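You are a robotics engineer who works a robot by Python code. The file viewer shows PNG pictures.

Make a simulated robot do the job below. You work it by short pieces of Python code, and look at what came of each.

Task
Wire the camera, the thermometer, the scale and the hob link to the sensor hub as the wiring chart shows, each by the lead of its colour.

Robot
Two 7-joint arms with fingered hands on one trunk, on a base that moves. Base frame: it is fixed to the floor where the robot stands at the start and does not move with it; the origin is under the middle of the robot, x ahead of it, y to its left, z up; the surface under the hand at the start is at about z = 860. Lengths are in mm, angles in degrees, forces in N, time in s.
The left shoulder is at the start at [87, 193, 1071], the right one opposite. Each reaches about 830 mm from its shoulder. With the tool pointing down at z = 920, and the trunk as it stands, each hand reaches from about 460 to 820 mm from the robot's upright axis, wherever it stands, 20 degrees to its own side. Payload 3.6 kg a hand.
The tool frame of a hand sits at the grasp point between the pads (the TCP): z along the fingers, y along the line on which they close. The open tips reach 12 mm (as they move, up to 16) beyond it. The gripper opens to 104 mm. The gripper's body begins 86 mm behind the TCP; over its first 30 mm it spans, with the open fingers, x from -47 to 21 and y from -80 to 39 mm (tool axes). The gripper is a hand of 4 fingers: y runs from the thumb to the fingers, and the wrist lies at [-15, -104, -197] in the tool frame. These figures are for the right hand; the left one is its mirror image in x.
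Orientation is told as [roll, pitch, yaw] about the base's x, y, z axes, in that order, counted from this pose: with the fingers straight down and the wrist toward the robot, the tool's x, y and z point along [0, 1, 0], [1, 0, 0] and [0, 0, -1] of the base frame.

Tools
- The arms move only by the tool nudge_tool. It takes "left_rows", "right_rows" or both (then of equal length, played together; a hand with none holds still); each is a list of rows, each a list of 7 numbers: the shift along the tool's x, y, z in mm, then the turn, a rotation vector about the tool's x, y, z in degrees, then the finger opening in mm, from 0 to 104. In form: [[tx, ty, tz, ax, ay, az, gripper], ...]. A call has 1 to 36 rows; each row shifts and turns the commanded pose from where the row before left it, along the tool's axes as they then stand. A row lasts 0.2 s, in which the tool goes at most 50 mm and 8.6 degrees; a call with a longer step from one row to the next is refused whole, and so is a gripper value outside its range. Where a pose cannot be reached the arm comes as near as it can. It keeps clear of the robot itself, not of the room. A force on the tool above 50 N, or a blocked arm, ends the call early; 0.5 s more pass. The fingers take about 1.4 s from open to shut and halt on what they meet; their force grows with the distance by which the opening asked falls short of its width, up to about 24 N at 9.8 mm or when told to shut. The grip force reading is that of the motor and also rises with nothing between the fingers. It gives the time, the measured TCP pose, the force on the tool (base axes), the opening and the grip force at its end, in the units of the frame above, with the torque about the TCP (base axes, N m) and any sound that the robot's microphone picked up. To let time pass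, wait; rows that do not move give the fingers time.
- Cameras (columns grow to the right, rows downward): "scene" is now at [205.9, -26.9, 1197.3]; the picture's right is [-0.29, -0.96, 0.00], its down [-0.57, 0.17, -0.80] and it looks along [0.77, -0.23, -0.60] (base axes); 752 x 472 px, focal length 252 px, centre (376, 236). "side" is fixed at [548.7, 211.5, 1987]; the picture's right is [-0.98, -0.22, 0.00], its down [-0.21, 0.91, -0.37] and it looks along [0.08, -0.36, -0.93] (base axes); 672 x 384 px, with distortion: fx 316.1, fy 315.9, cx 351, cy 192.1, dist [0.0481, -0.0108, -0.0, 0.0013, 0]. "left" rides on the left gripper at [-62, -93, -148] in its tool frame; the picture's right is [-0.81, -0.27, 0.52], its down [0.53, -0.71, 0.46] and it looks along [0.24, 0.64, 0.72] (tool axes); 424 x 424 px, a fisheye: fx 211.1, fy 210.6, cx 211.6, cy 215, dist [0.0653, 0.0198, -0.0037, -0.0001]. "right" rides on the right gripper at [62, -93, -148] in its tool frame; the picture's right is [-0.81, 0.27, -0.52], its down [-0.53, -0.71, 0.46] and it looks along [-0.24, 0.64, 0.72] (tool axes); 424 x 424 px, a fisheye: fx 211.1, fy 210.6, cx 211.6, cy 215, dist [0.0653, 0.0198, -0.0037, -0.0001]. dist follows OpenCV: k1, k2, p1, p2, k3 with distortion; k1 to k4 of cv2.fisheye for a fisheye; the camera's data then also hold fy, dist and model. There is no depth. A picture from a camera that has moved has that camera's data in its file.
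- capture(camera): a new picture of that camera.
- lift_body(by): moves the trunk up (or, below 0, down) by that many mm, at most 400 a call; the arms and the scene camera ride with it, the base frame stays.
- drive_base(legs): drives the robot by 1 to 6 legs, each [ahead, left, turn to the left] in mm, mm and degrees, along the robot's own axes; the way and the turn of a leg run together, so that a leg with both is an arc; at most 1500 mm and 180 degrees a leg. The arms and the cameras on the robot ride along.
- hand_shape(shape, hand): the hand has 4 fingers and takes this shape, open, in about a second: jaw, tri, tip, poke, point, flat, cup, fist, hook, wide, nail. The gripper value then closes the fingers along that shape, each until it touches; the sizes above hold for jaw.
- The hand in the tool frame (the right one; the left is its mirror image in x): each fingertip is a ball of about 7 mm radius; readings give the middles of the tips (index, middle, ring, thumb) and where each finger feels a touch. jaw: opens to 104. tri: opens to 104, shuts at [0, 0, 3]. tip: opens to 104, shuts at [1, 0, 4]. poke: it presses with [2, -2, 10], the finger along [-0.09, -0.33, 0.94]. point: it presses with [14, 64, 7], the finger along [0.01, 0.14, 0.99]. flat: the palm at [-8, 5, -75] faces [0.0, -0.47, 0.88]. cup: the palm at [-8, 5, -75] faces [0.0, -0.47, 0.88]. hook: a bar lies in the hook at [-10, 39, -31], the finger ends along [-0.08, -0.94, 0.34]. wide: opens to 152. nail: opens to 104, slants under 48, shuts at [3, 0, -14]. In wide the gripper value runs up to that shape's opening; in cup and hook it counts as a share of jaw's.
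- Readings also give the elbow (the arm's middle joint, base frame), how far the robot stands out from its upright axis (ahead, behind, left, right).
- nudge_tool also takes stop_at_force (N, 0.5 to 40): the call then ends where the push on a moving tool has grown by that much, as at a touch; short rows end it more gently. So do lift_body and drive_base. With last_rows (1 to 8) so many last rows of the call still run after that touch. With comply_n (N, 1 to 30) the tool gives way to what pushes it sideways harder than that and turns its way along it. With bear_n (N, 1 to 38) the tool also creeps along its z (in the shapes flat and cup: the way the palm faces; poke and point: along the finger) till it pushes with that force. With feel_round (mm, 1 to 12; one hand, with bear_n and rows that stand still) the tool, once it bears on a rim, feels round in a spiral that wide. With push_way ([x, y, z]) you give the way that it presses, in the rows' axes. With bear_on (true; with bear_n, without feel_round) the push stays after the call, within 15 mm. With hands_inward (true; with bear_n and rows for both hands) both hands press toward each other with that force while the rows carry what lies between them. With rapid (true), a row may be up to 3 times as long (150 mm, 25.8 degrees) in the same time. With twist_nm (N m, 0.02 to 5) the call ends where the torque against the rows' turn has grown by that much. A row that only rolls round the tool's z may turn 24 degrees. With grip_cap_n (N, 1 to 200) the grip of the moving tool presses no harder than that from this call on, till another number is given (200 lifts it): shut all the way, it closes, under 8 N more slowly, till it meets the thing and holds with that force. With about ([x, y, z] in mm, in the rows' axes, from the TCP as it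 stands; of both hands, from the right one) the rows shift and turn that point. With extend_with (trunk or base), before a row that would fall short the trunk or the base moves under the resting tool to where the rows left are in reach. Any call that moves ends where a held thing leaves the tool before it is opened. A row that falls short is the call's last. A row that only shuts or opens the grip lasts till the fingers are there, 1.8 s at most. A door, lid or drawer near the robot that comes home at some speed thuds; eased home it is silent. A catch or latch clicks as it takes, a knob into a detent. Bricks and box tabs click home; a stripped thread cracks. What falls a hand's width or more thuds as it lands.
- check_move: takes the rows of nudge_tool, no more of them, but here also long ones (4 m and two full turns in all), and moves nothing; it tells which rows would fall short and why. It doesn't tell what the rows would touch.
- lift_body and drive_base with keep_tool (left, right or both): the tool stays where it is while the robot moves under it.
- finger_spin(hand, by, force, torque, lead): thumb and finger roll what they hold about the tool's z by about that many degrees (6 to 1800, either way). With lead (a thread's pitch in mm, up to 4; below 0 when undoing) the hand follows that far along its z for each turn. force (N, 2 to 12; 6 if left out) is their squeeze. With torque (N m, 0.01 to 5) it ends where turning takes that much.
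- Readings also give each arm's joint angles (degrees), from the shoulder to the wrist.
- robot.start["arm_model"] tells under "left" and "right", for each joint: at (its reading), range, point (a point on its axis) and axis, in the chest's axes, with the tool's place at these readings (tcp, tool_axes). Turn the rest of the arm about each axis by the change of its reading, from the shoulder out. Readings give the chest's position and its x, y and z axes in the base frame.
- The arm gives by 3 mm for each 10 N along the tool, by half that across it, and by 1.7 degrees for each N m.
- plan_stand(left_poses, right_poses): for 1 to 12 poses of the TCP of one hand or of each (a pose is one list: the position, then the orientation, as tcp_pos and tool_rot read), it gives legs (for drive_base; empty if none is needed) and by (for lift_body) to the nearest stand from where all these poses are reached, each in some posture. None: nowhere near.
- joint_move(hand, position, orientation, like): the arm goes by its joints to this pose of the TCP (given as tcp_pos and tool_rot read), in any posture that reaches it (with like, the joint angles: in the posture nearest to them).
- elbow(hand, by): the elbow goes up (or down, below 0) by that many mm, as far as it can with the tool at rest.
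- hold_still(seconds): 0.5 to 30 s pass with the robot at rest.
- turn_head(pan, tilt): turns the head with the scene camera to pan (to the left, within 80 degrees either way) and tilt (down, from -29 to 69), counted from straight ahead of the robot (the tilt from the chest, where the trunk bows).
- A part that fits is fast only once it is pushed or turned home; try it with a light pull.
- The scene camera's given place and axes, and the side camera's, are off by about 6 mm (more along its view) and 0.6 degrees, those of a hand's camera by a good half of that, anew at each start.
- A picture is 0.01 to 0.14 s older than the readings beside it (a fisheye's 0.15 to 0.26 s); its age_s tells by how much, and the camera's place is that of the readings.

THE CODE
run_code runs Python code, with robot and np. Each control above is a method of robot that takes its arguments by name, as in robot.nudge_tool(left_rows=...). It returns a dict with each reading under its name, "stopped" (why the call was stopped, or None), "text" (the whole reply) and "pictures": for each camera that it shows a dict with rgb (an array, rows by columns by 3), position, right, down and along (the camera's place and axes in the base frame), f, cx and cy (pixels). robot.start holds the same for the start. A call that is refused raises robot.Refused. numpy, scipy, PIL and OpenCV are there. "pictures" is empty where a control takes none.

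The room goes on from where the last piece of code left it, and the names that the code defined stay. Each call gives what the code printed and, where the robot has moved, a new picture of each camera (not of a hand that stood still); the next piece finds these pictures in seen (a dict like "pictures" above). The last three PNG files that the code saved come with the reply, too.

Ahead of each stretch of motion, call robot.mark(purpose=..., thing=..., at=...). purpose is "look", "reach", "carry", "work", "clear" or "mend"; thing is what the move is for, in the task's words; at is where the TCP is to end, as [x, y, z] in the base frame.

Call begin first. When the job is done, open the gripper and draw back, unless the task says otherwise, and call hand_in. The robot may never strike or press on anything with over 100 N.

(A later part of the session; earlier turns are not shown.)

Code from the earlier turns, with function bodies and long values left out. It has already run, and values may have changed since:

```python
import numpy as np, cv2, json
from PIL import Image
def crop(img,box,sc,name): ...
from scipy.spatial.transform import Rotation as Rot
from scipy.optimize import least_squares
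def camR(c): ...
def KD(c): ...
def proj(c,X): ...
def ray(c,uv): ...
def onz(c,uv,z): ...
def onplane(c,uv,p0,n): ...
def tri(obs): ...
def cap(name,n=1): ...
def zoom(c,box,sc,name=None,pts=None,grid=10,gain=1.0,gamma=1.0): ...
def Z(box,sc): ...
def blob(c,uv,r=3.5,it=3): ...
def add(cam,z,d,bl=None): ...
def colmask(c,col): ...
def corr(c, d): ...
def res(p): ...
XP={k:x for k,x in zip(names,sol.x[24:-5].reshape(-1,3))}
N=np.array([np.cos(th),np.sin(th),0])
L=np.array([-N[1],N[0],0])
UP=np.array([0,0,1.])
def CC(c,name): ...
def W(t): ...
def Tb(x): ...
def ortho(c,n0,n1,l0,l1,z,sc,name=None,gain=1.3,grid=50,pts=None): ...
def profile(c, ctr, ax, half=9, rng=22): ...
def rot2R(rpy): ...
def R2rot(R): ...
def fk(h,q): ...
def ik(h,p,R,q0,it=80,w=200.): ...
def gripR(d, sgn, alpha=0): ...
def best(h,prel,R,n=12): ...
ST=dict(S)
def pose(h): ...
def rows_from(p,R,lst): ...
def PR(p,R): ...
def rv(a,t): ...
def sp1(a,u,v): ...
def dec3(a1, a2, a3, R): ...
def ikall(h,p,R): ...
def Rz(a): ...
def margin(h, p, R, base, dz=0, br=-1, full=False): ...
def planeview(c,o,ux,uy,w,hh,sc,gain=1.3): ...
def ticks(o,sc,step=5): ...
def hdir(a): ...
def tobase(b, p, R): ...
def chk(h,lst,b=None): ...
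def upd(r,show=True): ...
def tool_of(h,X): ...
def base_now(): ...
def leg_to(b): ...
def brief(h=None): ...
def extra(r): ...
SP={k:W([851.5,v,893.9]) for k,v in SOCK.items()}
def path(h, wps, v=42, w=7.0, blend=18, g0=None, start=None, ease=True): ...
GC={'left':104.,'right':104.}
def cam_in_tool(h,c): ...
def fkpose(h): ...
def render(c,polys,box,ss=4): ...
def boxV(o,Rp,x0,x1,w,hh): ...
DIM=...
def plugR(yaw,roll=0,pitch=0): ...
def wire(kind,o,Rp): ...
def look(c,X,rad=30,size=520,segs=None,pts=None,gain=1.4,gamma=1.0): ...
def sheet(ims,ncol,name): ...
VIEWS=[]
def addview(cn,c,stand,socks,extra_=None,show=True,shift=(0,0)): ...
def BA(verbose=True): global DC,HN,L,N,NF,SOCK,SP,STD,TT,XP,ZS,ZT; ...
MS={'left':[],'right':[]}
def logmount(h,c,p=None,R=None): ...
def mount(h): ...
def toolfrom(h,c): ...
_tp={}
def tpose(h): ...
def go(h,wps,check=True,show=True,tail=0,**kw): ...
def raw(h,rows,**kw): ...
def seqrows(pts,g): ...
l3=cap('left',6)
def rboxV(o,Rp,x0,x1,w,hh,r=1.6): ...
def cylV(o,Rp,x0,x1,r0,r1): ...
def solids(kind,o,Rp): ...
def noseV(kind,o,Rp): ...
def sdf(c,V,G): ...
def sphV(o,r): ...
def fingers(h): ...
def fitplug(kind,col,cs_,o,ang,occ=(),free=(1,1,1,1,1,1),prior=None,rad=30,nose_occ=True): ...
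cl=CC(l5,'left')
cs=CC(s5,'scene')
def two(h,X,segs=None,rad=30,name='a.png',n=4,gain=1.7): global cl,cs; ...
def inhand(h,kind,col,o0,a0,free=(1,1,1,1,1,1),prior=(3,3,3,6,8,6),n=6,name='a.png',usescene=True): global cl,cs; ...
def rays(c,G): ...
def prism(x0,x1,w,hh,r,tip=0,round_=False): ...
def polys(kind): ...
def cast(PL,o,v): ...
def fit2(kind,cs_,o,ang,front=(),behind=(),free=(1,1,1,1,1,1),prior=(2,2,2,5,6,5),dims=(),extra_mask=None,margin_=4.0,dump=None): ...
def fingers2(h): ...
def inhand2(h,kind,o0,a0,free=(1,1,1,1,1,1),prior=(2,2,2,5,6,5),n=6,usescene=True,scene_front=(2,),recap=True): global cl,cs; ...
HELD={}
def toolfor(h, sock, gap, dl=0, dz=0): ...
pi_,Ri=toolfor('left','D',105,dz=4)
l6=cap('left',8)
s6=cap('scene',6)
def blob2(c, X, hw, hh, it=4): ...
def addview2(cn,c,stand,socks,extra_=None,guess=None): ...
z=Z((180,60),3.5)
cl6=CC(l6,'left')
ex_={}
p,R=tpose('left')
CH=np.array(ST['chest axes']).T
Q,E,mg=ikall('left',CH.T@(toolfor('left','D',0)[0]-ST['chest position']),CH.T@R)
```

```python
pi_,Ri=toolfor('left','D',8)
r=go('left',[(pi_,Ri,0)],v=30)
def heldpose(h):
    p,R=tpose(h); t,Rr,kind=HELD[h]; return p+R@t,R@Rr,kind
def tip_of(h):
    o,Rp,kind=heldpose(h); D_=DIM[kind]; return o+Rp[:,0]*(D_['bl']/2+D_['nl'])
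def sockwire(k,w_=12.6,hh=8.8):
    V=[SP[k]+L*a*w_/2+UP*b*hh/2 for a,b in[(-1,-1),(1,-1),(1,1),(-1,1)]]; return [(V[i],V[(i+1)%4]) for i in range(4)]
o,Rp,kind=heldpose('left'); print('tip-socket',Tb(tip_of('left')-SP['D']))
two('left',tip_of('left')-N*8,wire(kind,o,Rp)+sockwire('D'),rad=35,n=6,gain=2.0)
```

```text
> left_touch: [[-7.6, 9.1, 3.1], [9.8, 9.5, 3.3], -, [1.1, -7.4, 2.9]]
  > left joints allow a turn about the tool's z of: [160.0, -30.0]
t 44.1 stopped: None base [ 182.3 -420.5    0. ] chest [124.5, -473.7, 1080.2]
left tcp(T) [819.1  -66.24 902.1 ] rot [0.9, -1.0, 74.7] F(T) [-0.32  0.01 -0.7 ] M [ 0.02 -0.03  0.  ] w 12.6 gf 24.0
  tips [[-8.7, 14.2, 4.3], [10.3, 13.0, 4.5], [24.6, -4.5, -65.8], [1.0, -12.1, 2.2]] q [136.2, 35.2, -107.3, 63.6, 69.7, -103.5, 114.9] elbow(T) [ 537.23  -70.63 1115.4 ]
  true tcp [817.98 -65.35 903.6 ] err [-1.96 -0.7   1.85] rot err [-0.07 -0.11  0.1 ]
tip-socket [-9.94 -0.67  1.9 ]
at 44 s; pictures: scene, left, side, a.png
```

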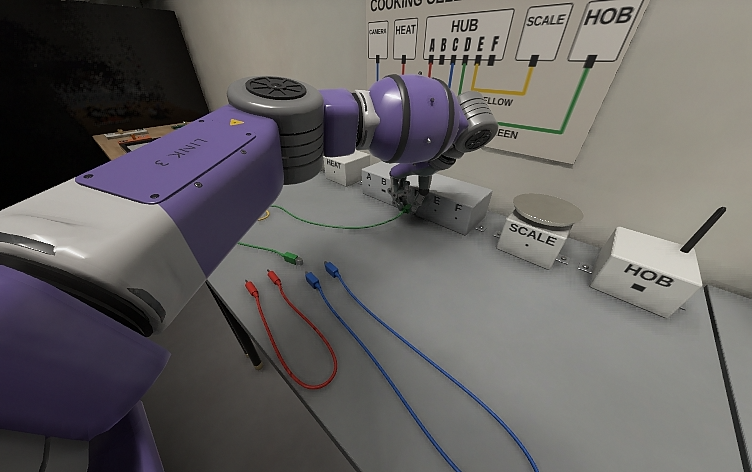

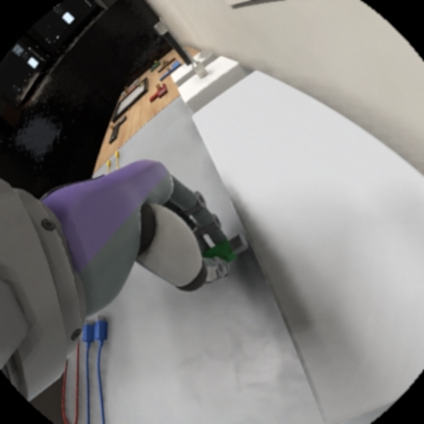

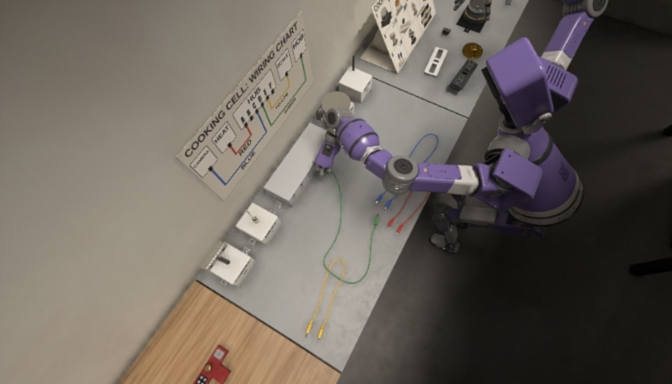

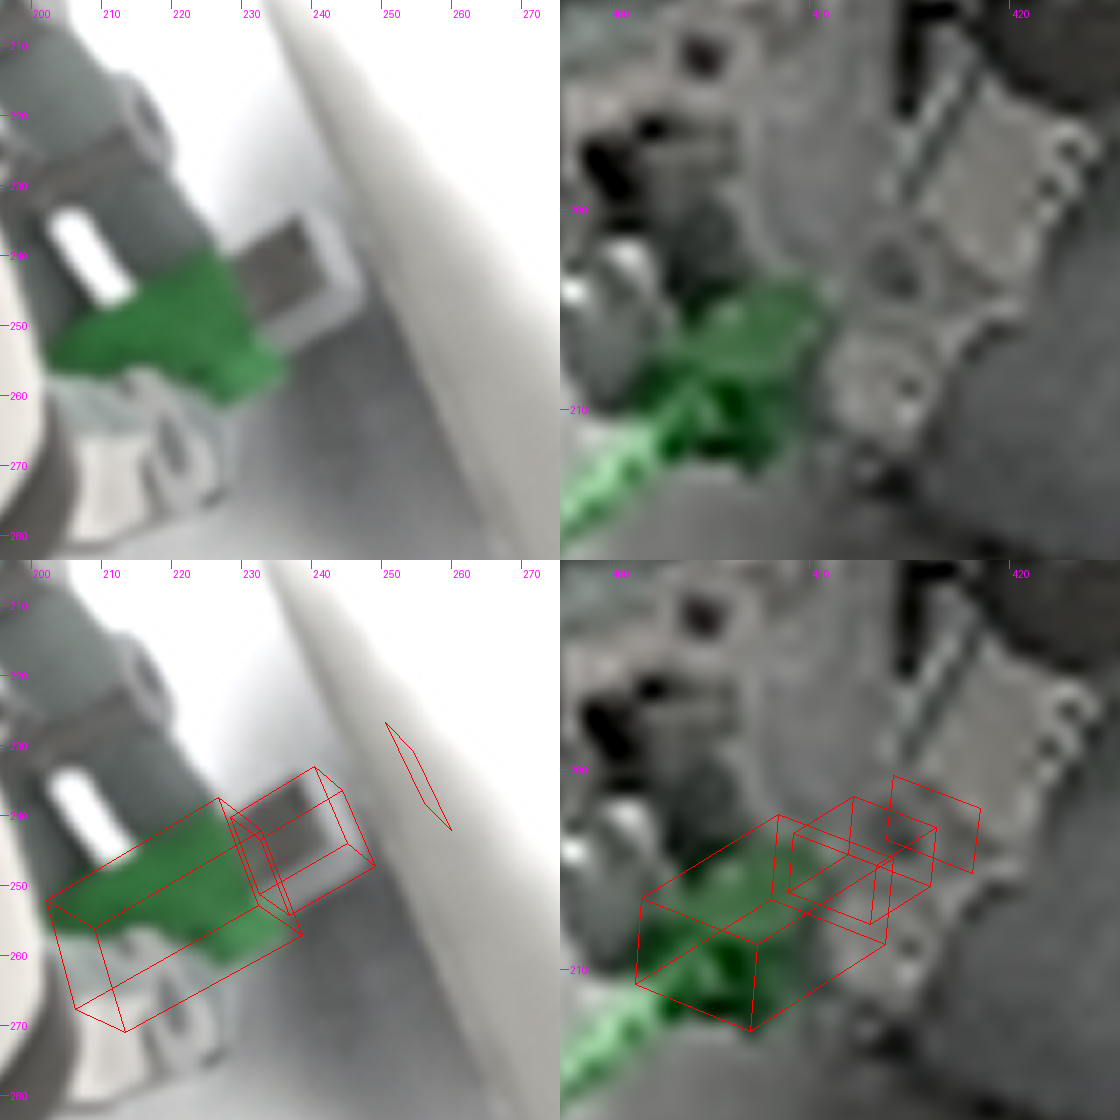

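```python
HELD['left']=(np.array([-1.8,-0.3,7.2]),HELD['left'][1],'G')
robot.mark(purpose='work',thing='green lead, first plug into hub socket D',at=[float(x) for x in toolfor('left','D',-12)[0]])
pi_,Ri=toolfor('left','D',1.5)
r=go('left',[(pi_,Ri,0)],v=5)
print('tip-socket',Tb(tip_of('left')-SP['D']))
p,R=tpose('left')
r=raw('left',[[0,0,0,0,0,0,0]]*3,bear_n=15,feel_round=3,push_way=[float(x) for x in R.T@N])
print('tip-socket',Tb(tip_of('left')-SP['D']))
o,Rp,kind=heldpose('left'); two('left',o+N*8,wire(kind,o,Rp)+sockwire('D'),rad=35,n=6,gain=2.0)
```

```text
> left_touch: [[-7.9, 9.7, 3.1], [12.1, 10.0, 2.8], -, [1.1, -8.3, 2.9]]
  > left joints allow a turn about the tool's z of: [160.0, -20.0]
t 45.1 stopped: None base [ 182.3 -420.5    0. ] chest [124.6, -473.7, 1080.2]
left tcp(T) [826.37 -65.44 900.6 ] rot [0.8, -1.0, 74.7] F(T) [-1.19  0.48  0.  ] M [0.02 0.01 0.  ] w 12.6 gf 24.1
  tips [[-7.8, 13.3, 3.5], [11.7, 12.6, 2.7], [24.6, -4.5, -65.8], [0.9, -12.7, 3.0]] q [135.4, 33.6, -107.1, 60.0, 69.2, -102.4, 113.3] elbow(T) [ 545.09  -81.33 1112.  ]
  true tcp [827.   -65.55 898.94] err [ 0.78 -1.21 -2.22] rot err [-0.04 -0.27 -0.  ]
tip-socket [-0.68 -1.22 -2.09]
  > left_mean force: [-6.61, 2.17, 0.61]
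  > left_touch: [[-7.8, 7.6, 3.6], [9.0, 9.9, 2.9], -, [0.5, -7.9, 2.9]]
  > right_mean force: [0.01, -0.01, -0.03]
  > left joints allow a turn about the tool's z of: [150.0, -10.0]
  > the left tool went since the first touch: [7.6, -2.8, 3.0]
  > stopped in row 3 (left hand): it sank and bears again, or is held from two sides; the commanded pose is now the measured one
t 53.1 stopped: stopped in row 3 (left hand): it sank and bears again, or is held from two sides; the commanded pose is now the measured one base [ 182.4 -420.5    0. ] chest [124.1, -473.6, 1080.2]
left tcp(T) [836.66 -64.58 903.5 ] rot [1.7, -0.6, 77.1] F(T) [-5.45 -0.26 -0.9 ] M [ 0.01  0.01 -0.02] w 11.3 gf 23.9
  tips [[-8.1, 11.9, 3.1], [8.6, 13.0, 2.0], [24.6, -4.5, -65.8], [0.9, -12.7, 3.0]] q [134.0, 29.6, -105.7, 51.1, 69.1, -103.0, 110.2] elbow(T) [ 553.83  -99.19 1107.9 ]
  true tcp [836.71 -63.82 903.33]
tip-socket [8.89 1.58 1.85]
at 53 s; pictures: scene, left, side, a.png
```

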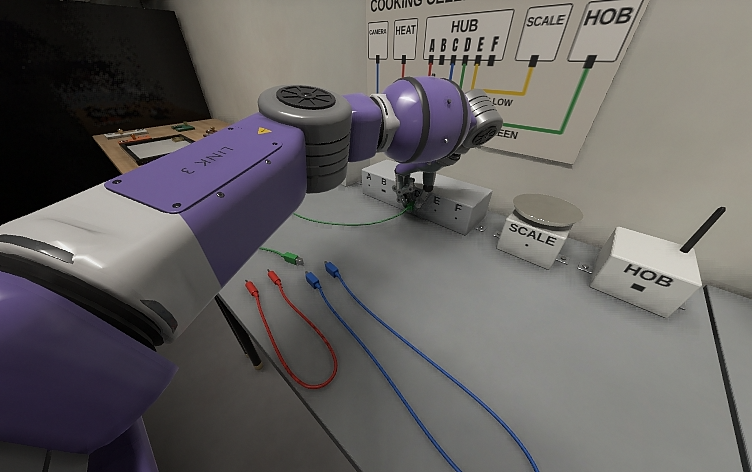

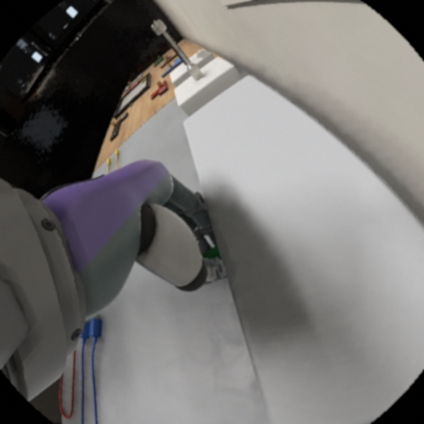

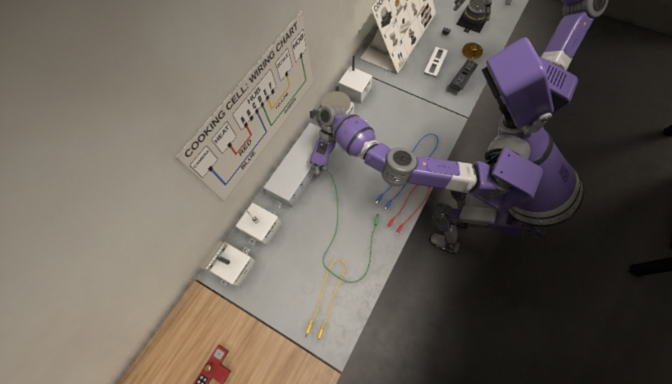

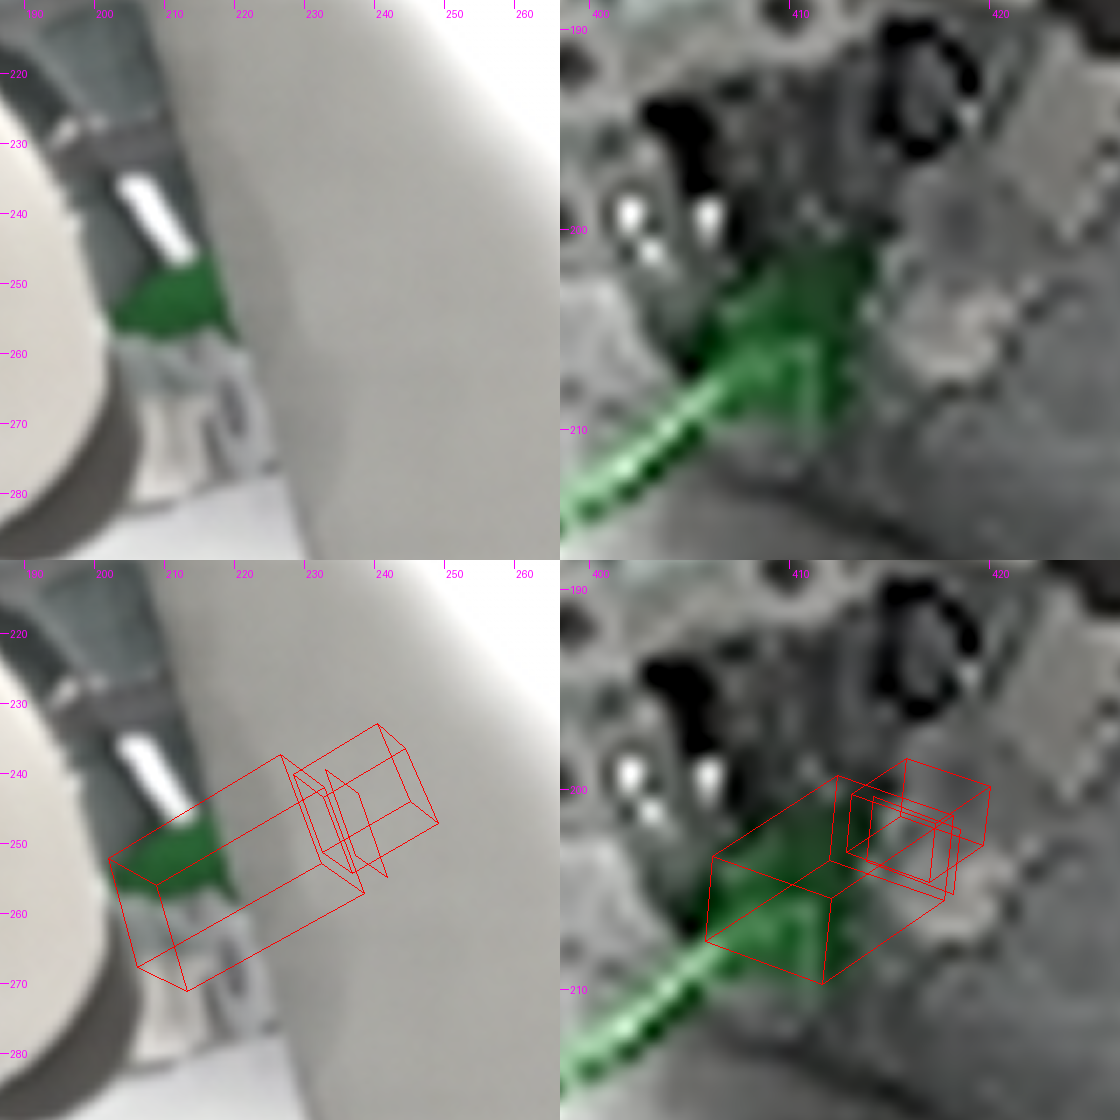

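```python
p,R=tpose('left')
r=raw('left',[[0,0,0,0,0,0,0]]*7,bear_n=20,push_way=[float(x) for x in R.T@N])
print('tip-socket',Tb(tip_of('left')-SP['D']))
o,Rp,kind=heldpose('left'); two('left',o+N*8,wire(kind,o,Rp)+sockwire('D'),rad=35,n=6,gain=2.0)
```

```text
> left_mean force: [-14.17, 2.2, 0.69]
  > left_touch: [[-6.7, 8.4, 3.4], [8.9, 8.5, 3.7], -, [3.5, -8.3, 3.2]]
  > right_mean force: [-0.12, -0.07, 0.16]
  > left joints allow a turn about the tool's z of: [150.0, -10.0]
t 55.0 stopped: None base [ 182.3 -420.5    0. ] chest [123.2, -475.0, 1079.8]
left tcp(T) [840.21 -64.26 903.2 ] rot [1.7, -0.7, 77.7] F(T) [-17.61  -3.24  -0.2 ] M [ 0.1  -0.28  0.26] w 11.0 gf 23.9
  tips [[-6.3, 12.5, 2.9], [8.8, 13.9, 4.2], [24.6, -4.5, -65.8], [2.6, -13.2, 2.0]] q [133.4, 28.0, -105.6, 47.7, 68.9, -102.6, 109.0] elbow(T) [ 558.11 -105.53 1103.5 ]
  true tcp [839.79 -64.35 903.33]
tip-socket [11.97  1.36  1.9 ]
at 55 s; pictures: scene, left, side, a.png
```

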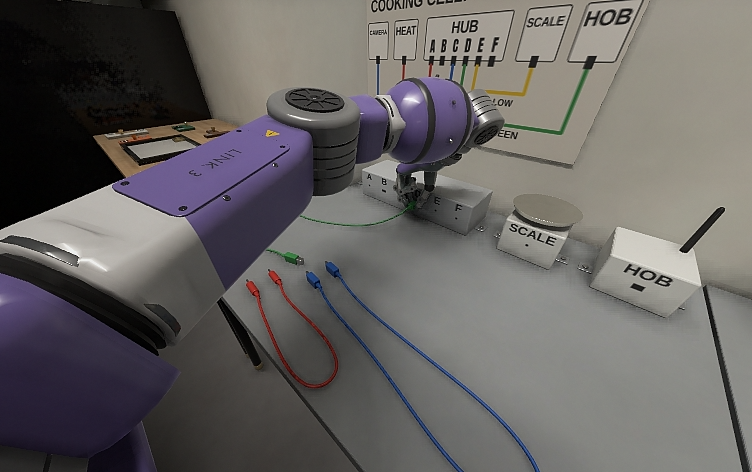

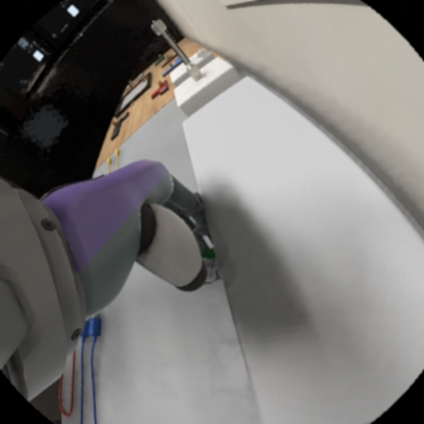

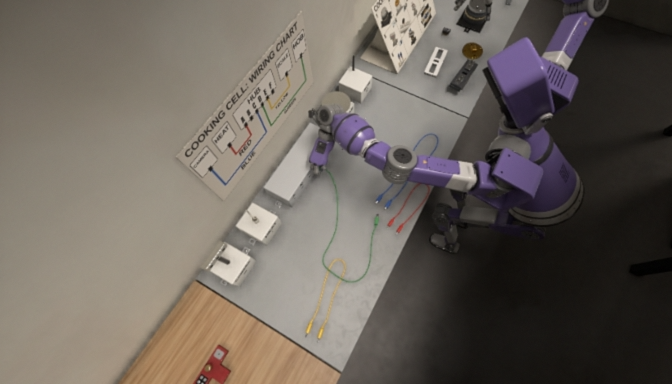

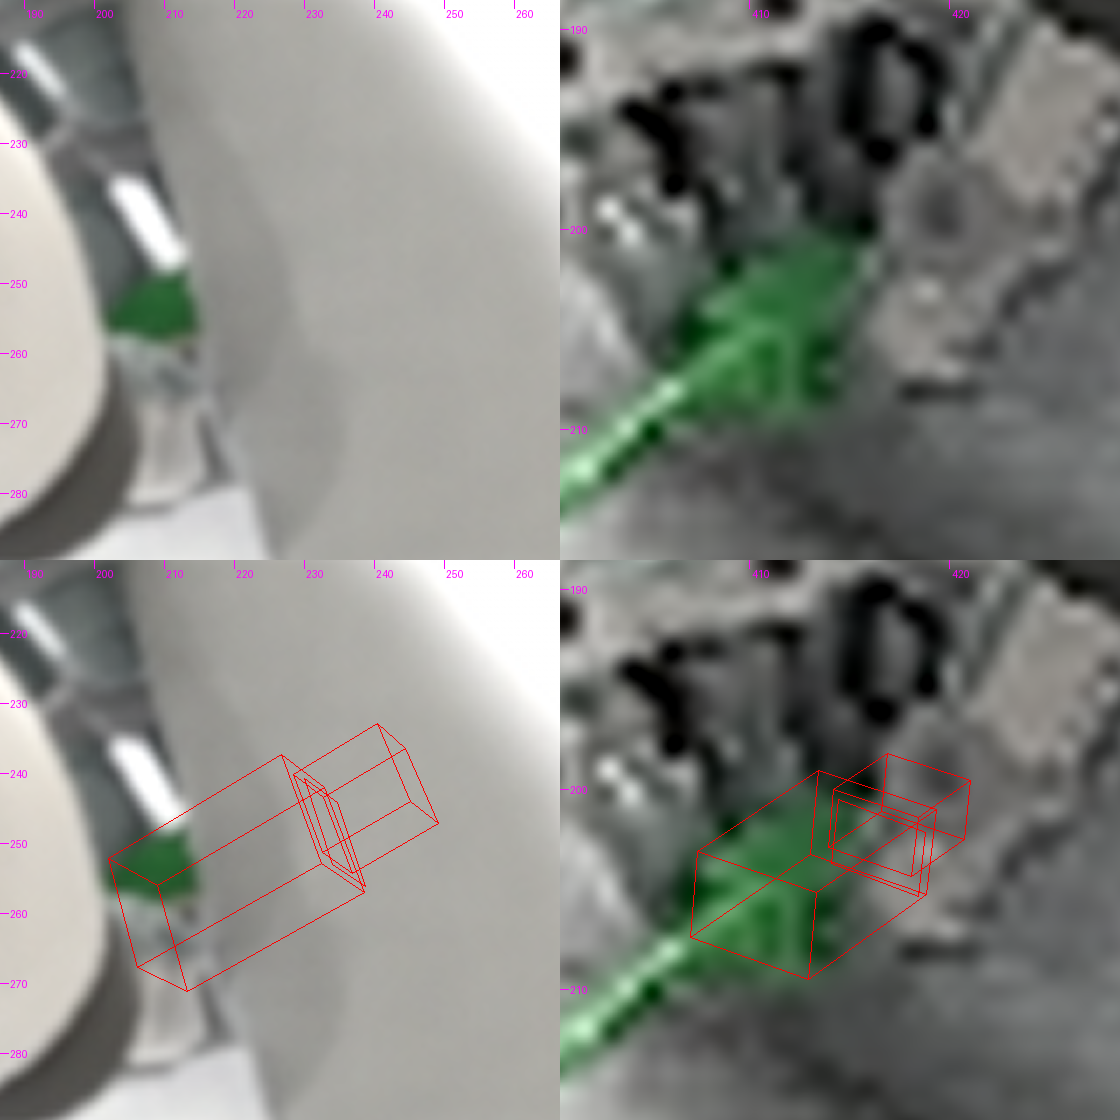

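```python
def mv(h,dT,g,n=1,tail=0,**kw):
    p,R=tpose(h); v=R.T@W(dT)/n
    return raw(h,[list(v)+[0,0,0,g]]*n+[[0,0,0,0,0,0,g]]*tail,**kw)
r=mv('left',[-3.5,0,0],0,3,3); print('tip-socket',Tb(tip_of('left')-SP['D']))
```

```text
> left_mean force: [-11.21, 1.86, 0.36]
  > left_touch: [[-6.8, 7.4, 2.6], [9.4, 8.0, 3.8], -, [2.2, -8.0, 3.2]]
  > right_mean force: [0.11, 0.08, 0.1]
  > left joints allow a turn about the tool's z of: [150.0, -10.0]
t 56.3 stopped: None base [ 182.3 -420.5    0. ] chest [123.2, -475.7, 1080.2]
left tcp(T) [839.7 -64.3 903.1] rot [1.5, -0.8, 77.6] F(T) [-10.33  -2.44   0.9 ] M [ 0.06 -0.16  0.16] w 10.9 gf 23.5
  tips [[-7.9, 12.2, 3.3], [8.8, 13.9, 4.2], [24.6, -4.5, -65.8], [2.6, -13.2, 2.0]] q [133.5, 28.5, -105.4, 48.8, 68.7, -102.8, 109.5] elbow(T) [ 558.26 -104.65 1108.3 ]
  true tcp [840.38 -63.07 902.28]
tip-socket [12.58  2.61  0.92]
at 56 s; pictures: scene, side
```

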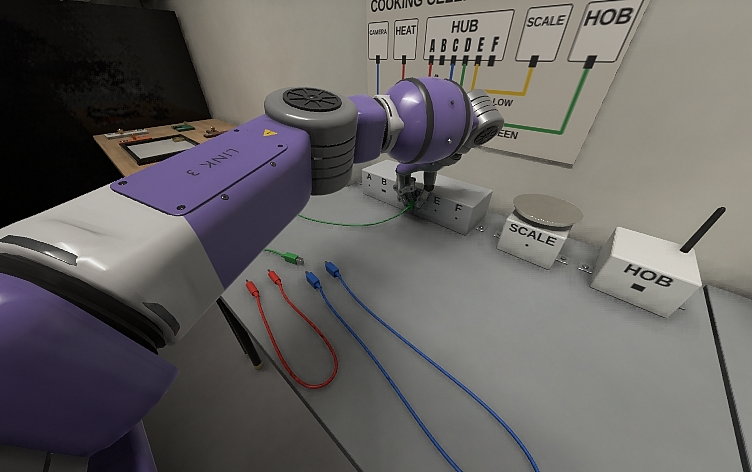

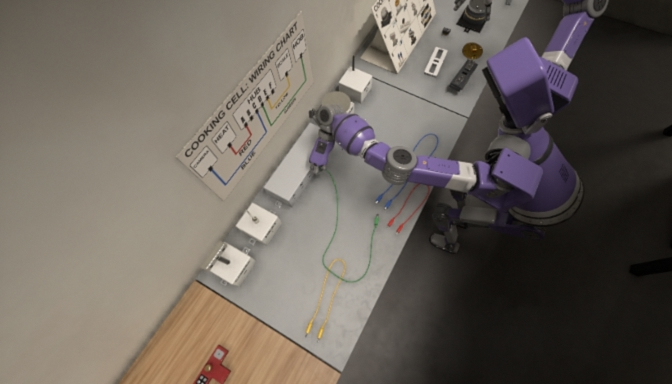

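```python
def tpose(h):
    key=(h,ST['time'])
    if key not in _tp:
        c=cap(h); logmount(h,c); _tp[key]=c
    p1,R1=toolfrom(h,_tp[key]); p2,R2=pose(h)
    return (p1+p2)/2,Rot.from_matrix(np.array([R1,R2])).mean().as_matrix()
r=mv('left',[-7.5,0,0],0,5,3); print('tip-socket',Tb(tip_of('left')-SP['D']))
o,Rp,kind=heldpose('left'); two('left',o+N*8,wire(kind,o,Rp)+sockwire('D'),rad=35,n=6,gain=2.0)
print(np.array([a for a,b in MS['left']]).std(0),mount('left')[0])
```

```text
> left_mean force: [6.41, -1.77, -0.59]
  > left_touch: [[-7.8, 9.2, 3.4], [9.0, 8.3, 3.4], -, [1.6, -8.5, 3.9]]
  > right_mean force: [-0.22, 0.2, 0.04]
  > left joints allow a turn about the tool's z of: [160.0, -20.0]
t 58.0 stopped: None base [ 182.3 -420.5    0. ] chest [126.1, -474.5, 1079.5]
left tcp(T) [836.92 -65.13 903.3 ] rot [1.4, -0.6, 77.1] F(T) [ 7.33  0.61 -0.7 ] M [ 0.01 -0.07  0.03] w 10.9 gf 23.8
  tips [[-7.8, 12.4, 3.6], [7.9, 13.7, 2.6], [24.6, -4.5, -65.8], [1.3, -13.3, 3.1]] q [133.9, 30.0, -105.1, 52.0, 68.6, -103.1, 110.7] elbow(T) [ 555.46  -95.89 1109.9 ]
  true tcp [837.37 -65.09 903.44]
tip-socket [9.61 0.3  2.19]
[0.63 0.98 0.99] [ -62.03  -92.28 -147.83]
at 58 s; pictures: scene, side, a.png
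```

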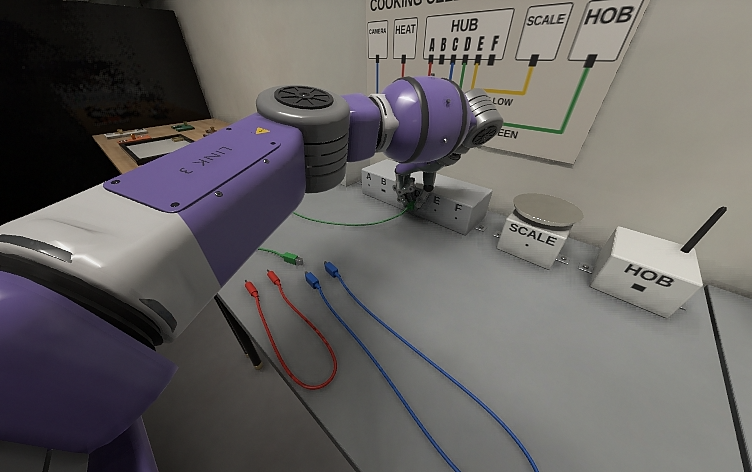

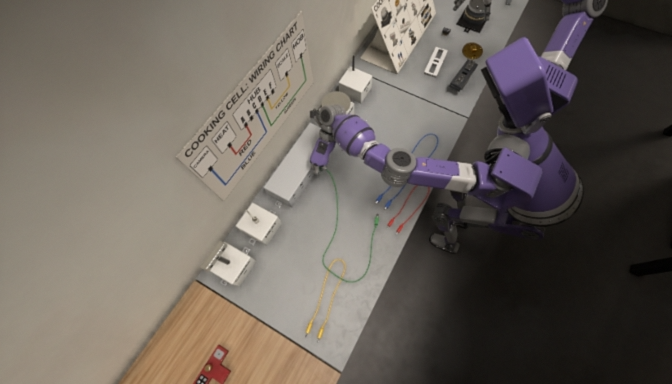

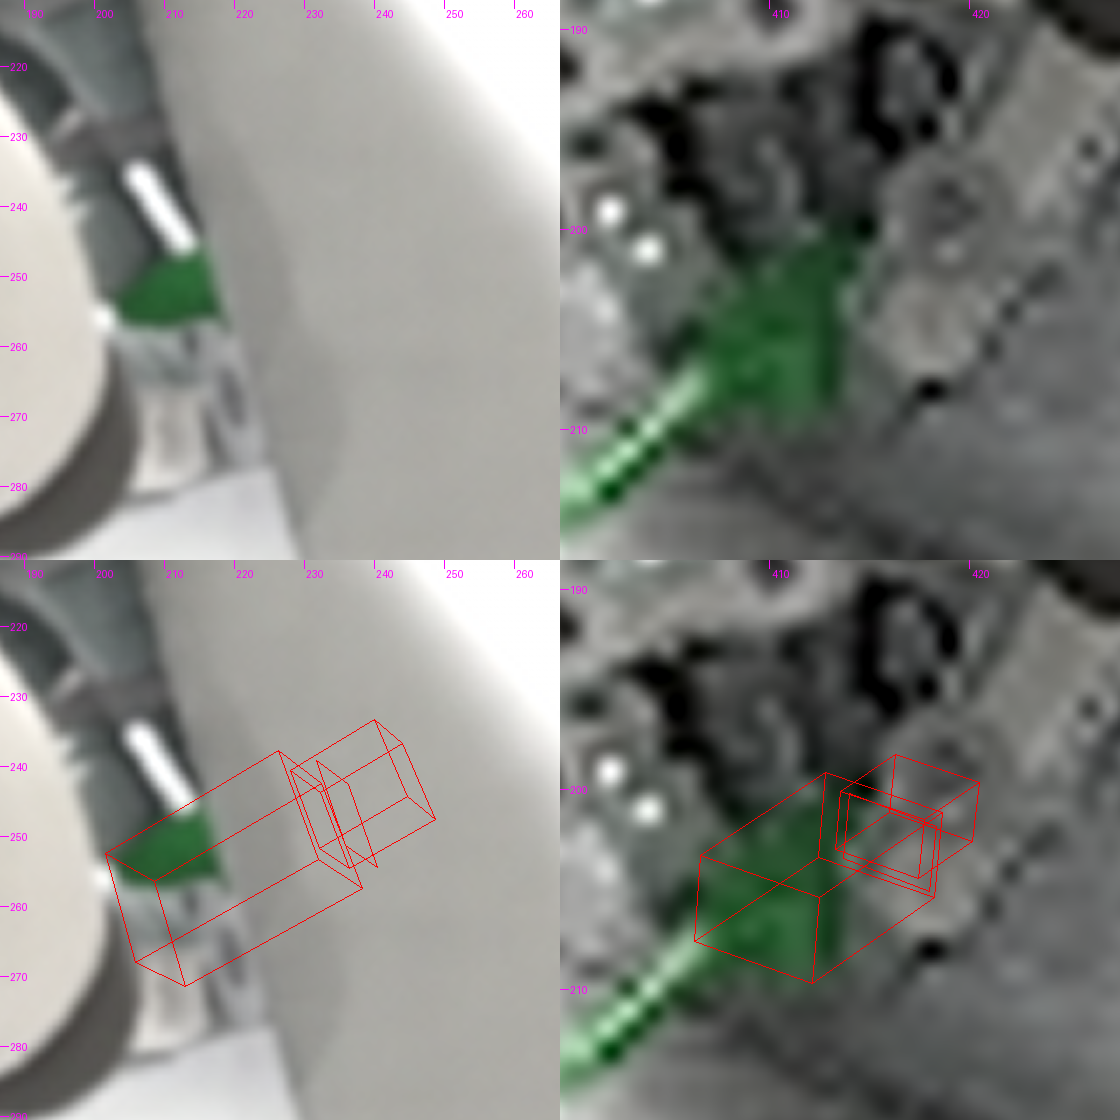

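```python
robot.mark(purpose='clear',thing='green plug in hub socket D',at=[float(x) for x in W([735,-50,940])])
p,R=tpose('left')
rows=[list(R.T@W([2.5,0,0]))+[0,0,0,0],[0,0,0,0,0,0,26],[0,0,0,0,0,0,26]]
r=upd(robot.nudge_tool(left_rows=[[float(x) for x in a] for a in rows]),False); GC['left']=26; extra(r)
p,R=tpose('left')
r=go('left',[(p+W([-8,0,26]),R,26),(W([735,-50,940]),gripR(hdir(-20),-1),24)],v=35,blend=8)
l7=cap('left',8); s7=cap('scene',8); cl=CC(l7,'left'); cs=CC(s7,'scene')
def seated(k,kind,gap=0): return SP[k]-N*(DIM[kind]['bl']/2+gap)
o=seated('D','G'); sheet([look(c,o,size=600,rad=30,gain=1.6,gamma=0.8,segs=sg) for sg in [None,wire('G',o,plugR(0))] for c in [cl,cs]],2,'a.png')
```

```text
> left_mean force: [0.21, 0.54, -0.39]
  > right_mean force: [-0.09, -0.21, -0.14]
  > left joints allow a turn about the tool's z of: [150.0, -10.0]
  > left joints allow a turn about the tool's z of: [190.0, -90.0]
t 61.5 stopped: None base [ 182.3 -420.5    0. ] chest [126.1, -474.6, 1079.8]
left tcp(T) [735.72 -50.59 939.  ] rot [0.0, 0.0, 53.2] F(T) [-0.15  0.16 -0.5 ] M [-0.01 -0.02  0.04] w 23.9 gf 0.1
  tips [[-9.1, 18.9, 4.2], [7.7, 19.2, 4.6], [25.2, -6.3, -54.6], [-0.3, -20.3, 2.4]] q [144.3, 58.9, -103.9, 101.0, 65.3, -103.5, 106.2] elbow(T) [ 449.37   22.02 1126.7 ]
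  true tcp [735.91 -50.38 939.37] err [ 0.91 -0.38 -0.63] rot err [-0.03  0.06 -0.28]
at 61 s; pictures: scene, left, side, a.png
```

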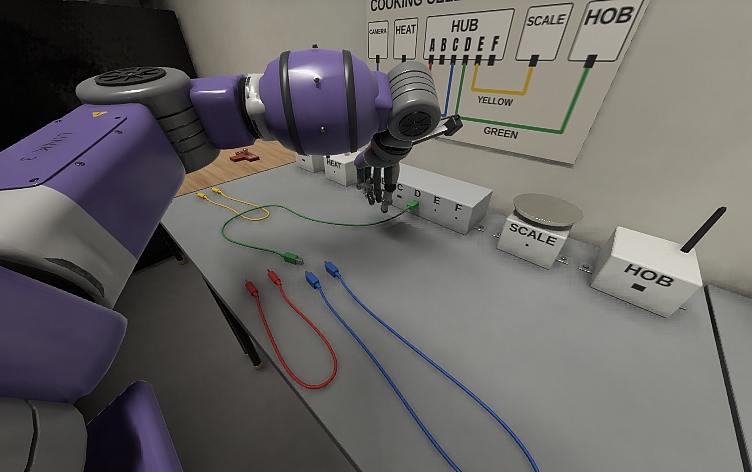

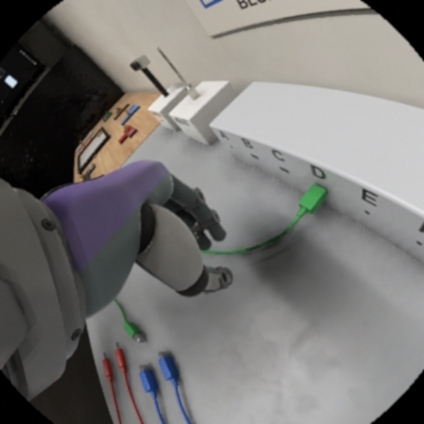

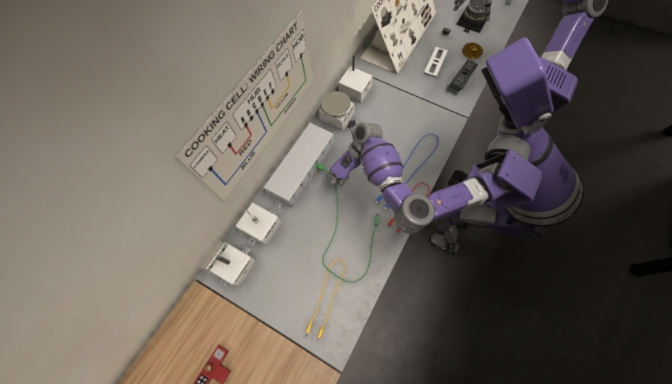

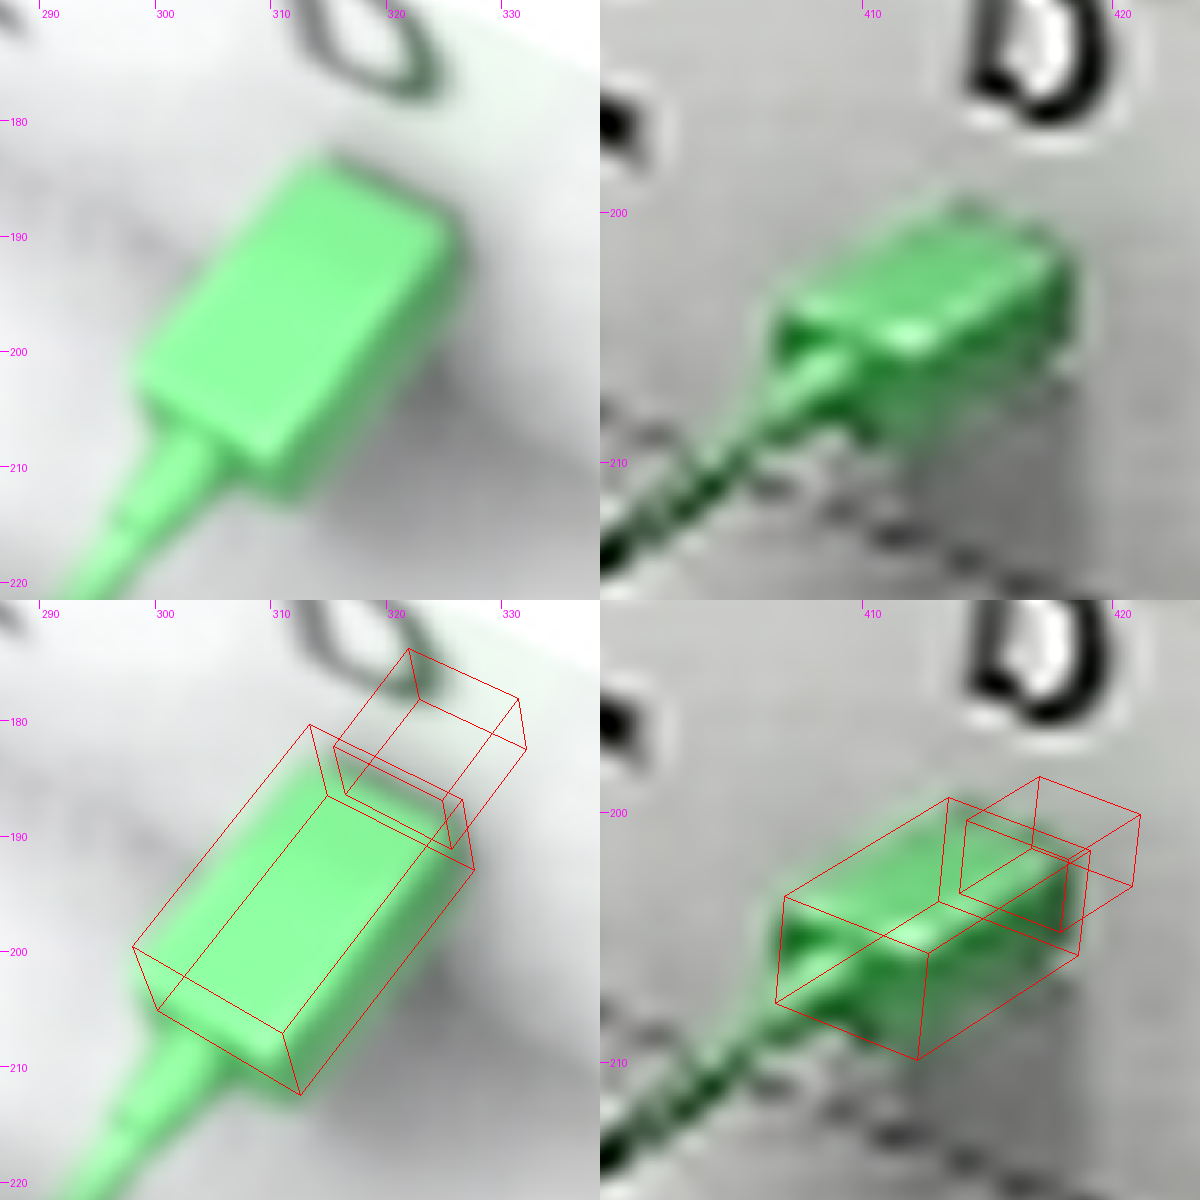

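```python
def localfix(c,socks):
    # shift the camera a little so that the free sockets fall where they are seen
    ob={k:blob2(c,SP[k],7 if k in('A','E','F','HEAT','SCALE') else 11,8.5) for k in socks}
    def f(d): 
        c2=corr(c,d); return np.r_[np.concatenate([(proj(c2,SP[k])[0]-ob[k])/0.12 for k in socks]),d/np.array([1,1,1,.12,.12,.12])]
    s=least_squares(f,np.zeros(6)); print('fix',s.x,'res',np.abs(s.fun[:-6]).max()*0.12); return corr(c,s.x)
cl2=localfix(cl,['B','C','E']); cs2=localfix(cs,['C','E','F'])
nl=DIM['G']['nl']; DIM['G']['nl']=1.2
for V in [[cl2],[cl2,cs2]]:
    o_,a_,cst,_=fit2('G',V,seated('D','G',1),[0,0,0],free=(1,1,1,1,0,1),prior=(3,.3,.3,2,2,2),dump='b.png',margin_=3); print('gap',Tb(seated('D','G')-o_),a_,cst)
DIM['G']['nl']=nl
o,xs,ys=planeview(cl2,SP['D']+UP*5.7-N*12,-L,-N,50,50,16,1.2)
Image.fromarray(np.clip(ticks(o,16,4),0,255).astype(np.uint8)).save('a.png')
print(np.round(o[:,330:470].mean(1)[140:280:8]),np.round(-ys[140:280:8]-12,1))
```

```text
fix [-0.48 -0.97  0.3   0.01 -0.05 -0.07] res 0.06280775736308897
fix [ 0.02  0.04 -0.04 -0.   -0.    0.  ] res 0.04003077483923789
gap [ 1.94 -0.71 -0.01] [-0.39  0.   -0.49] 239.14841369442368
gap [ 1.87 -0.58  0.09] [-0.45  0.   -0.17] 358.11500535099253
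[[155. 163. 157.]
 [152. 159. 154.]
 [149. 156. 151.]
 [146. 152. 148.]
 [144. 149. 145.]
 [140. 145. 142.]
 [136. 141. 137.]
 [128. 135. 130.]
 [117. 127. 119.]
 [104. 119. 107.]
 [ 92. 115.  96.]
 [ 84. 116.  89.]
 [ 81. 124.  87.]
 [ 81. 137.  90.]
 [ 84. 150.  94.]
 [ 86. 162.  98.]
 [ 87. 171. 101.]
 [ 88. 177. 102.]] [ 4.2  3.7  3.2  2.7  2.2  1.7  1.2  0.7  0.2 -0.3 -0.8 -1.3 -1.8 -2.3 -2.8 -3.3 -3.8 -4.3]
at 61 s; pictures: b.png, a.png
```

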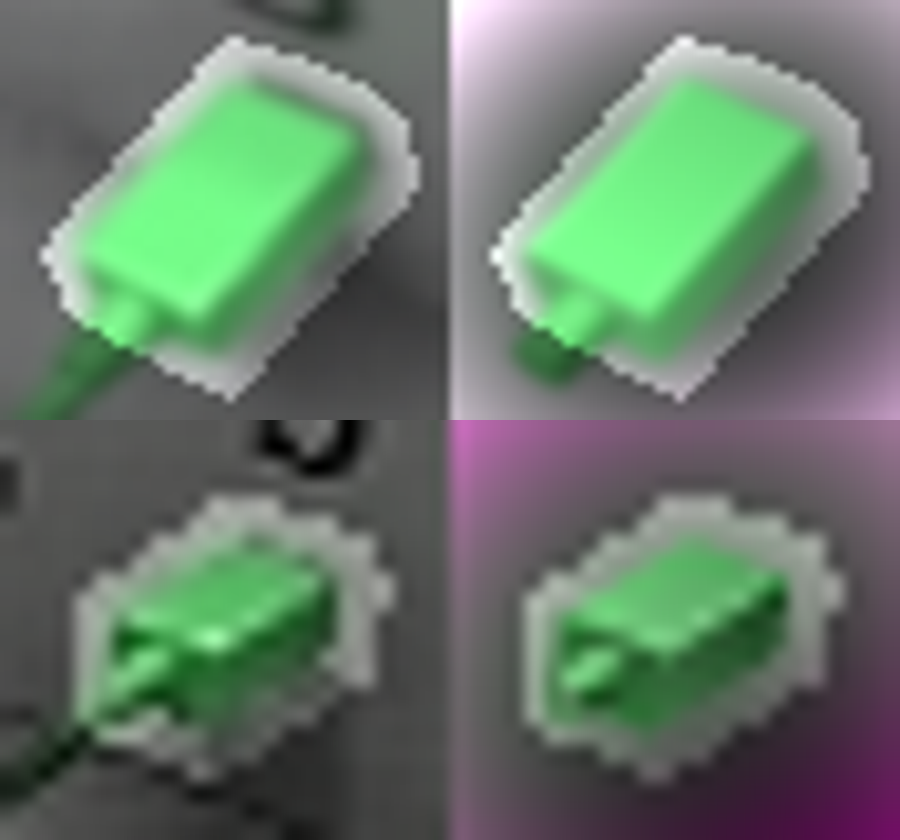

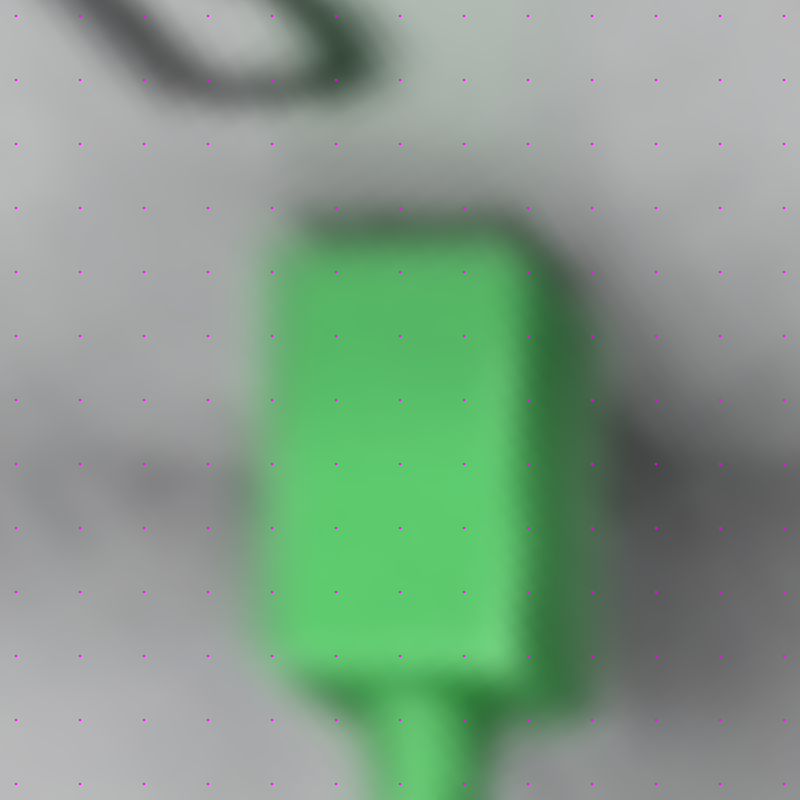

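```python
best_=None
for y0 in [-82,-70,-60]:
    o_,a_,cst=fitplug('G','g',[cl,cs],XP['G2']-UP*0.9,[y0,90,0],free=(1,1,0,1,0,0),prior=(8,8,1,20,10,5))
    if best_ is None or cst<best_[2]: best_=(o_,a_,cst)
o_,a_,cst,_=fit2('G',[cl,cs],best_[0],best_[1],free=(1,1,1,1,1,0),prior=(2,2,.7,6,10,1),dump='b.png'); print(Tb(o_),a_,cst)
G2=(o_,a_)
sheet([look(c,o_,size=600,rad=35,gain=1.6,gamma=0.8,segs=wire('G',o_,plugR(*a_))) for c in [cl,cs]],2,'a.png')
ortho(CC(cap('side',4),'side'),400,900,-560,520,862,1.4,'c.png')
```

```text
[551.81  15.32 867.13] [-70.67  87.97   0.  ] 352.81020007982613
at 61 s; pictures: b.png, a.png, c.png
```

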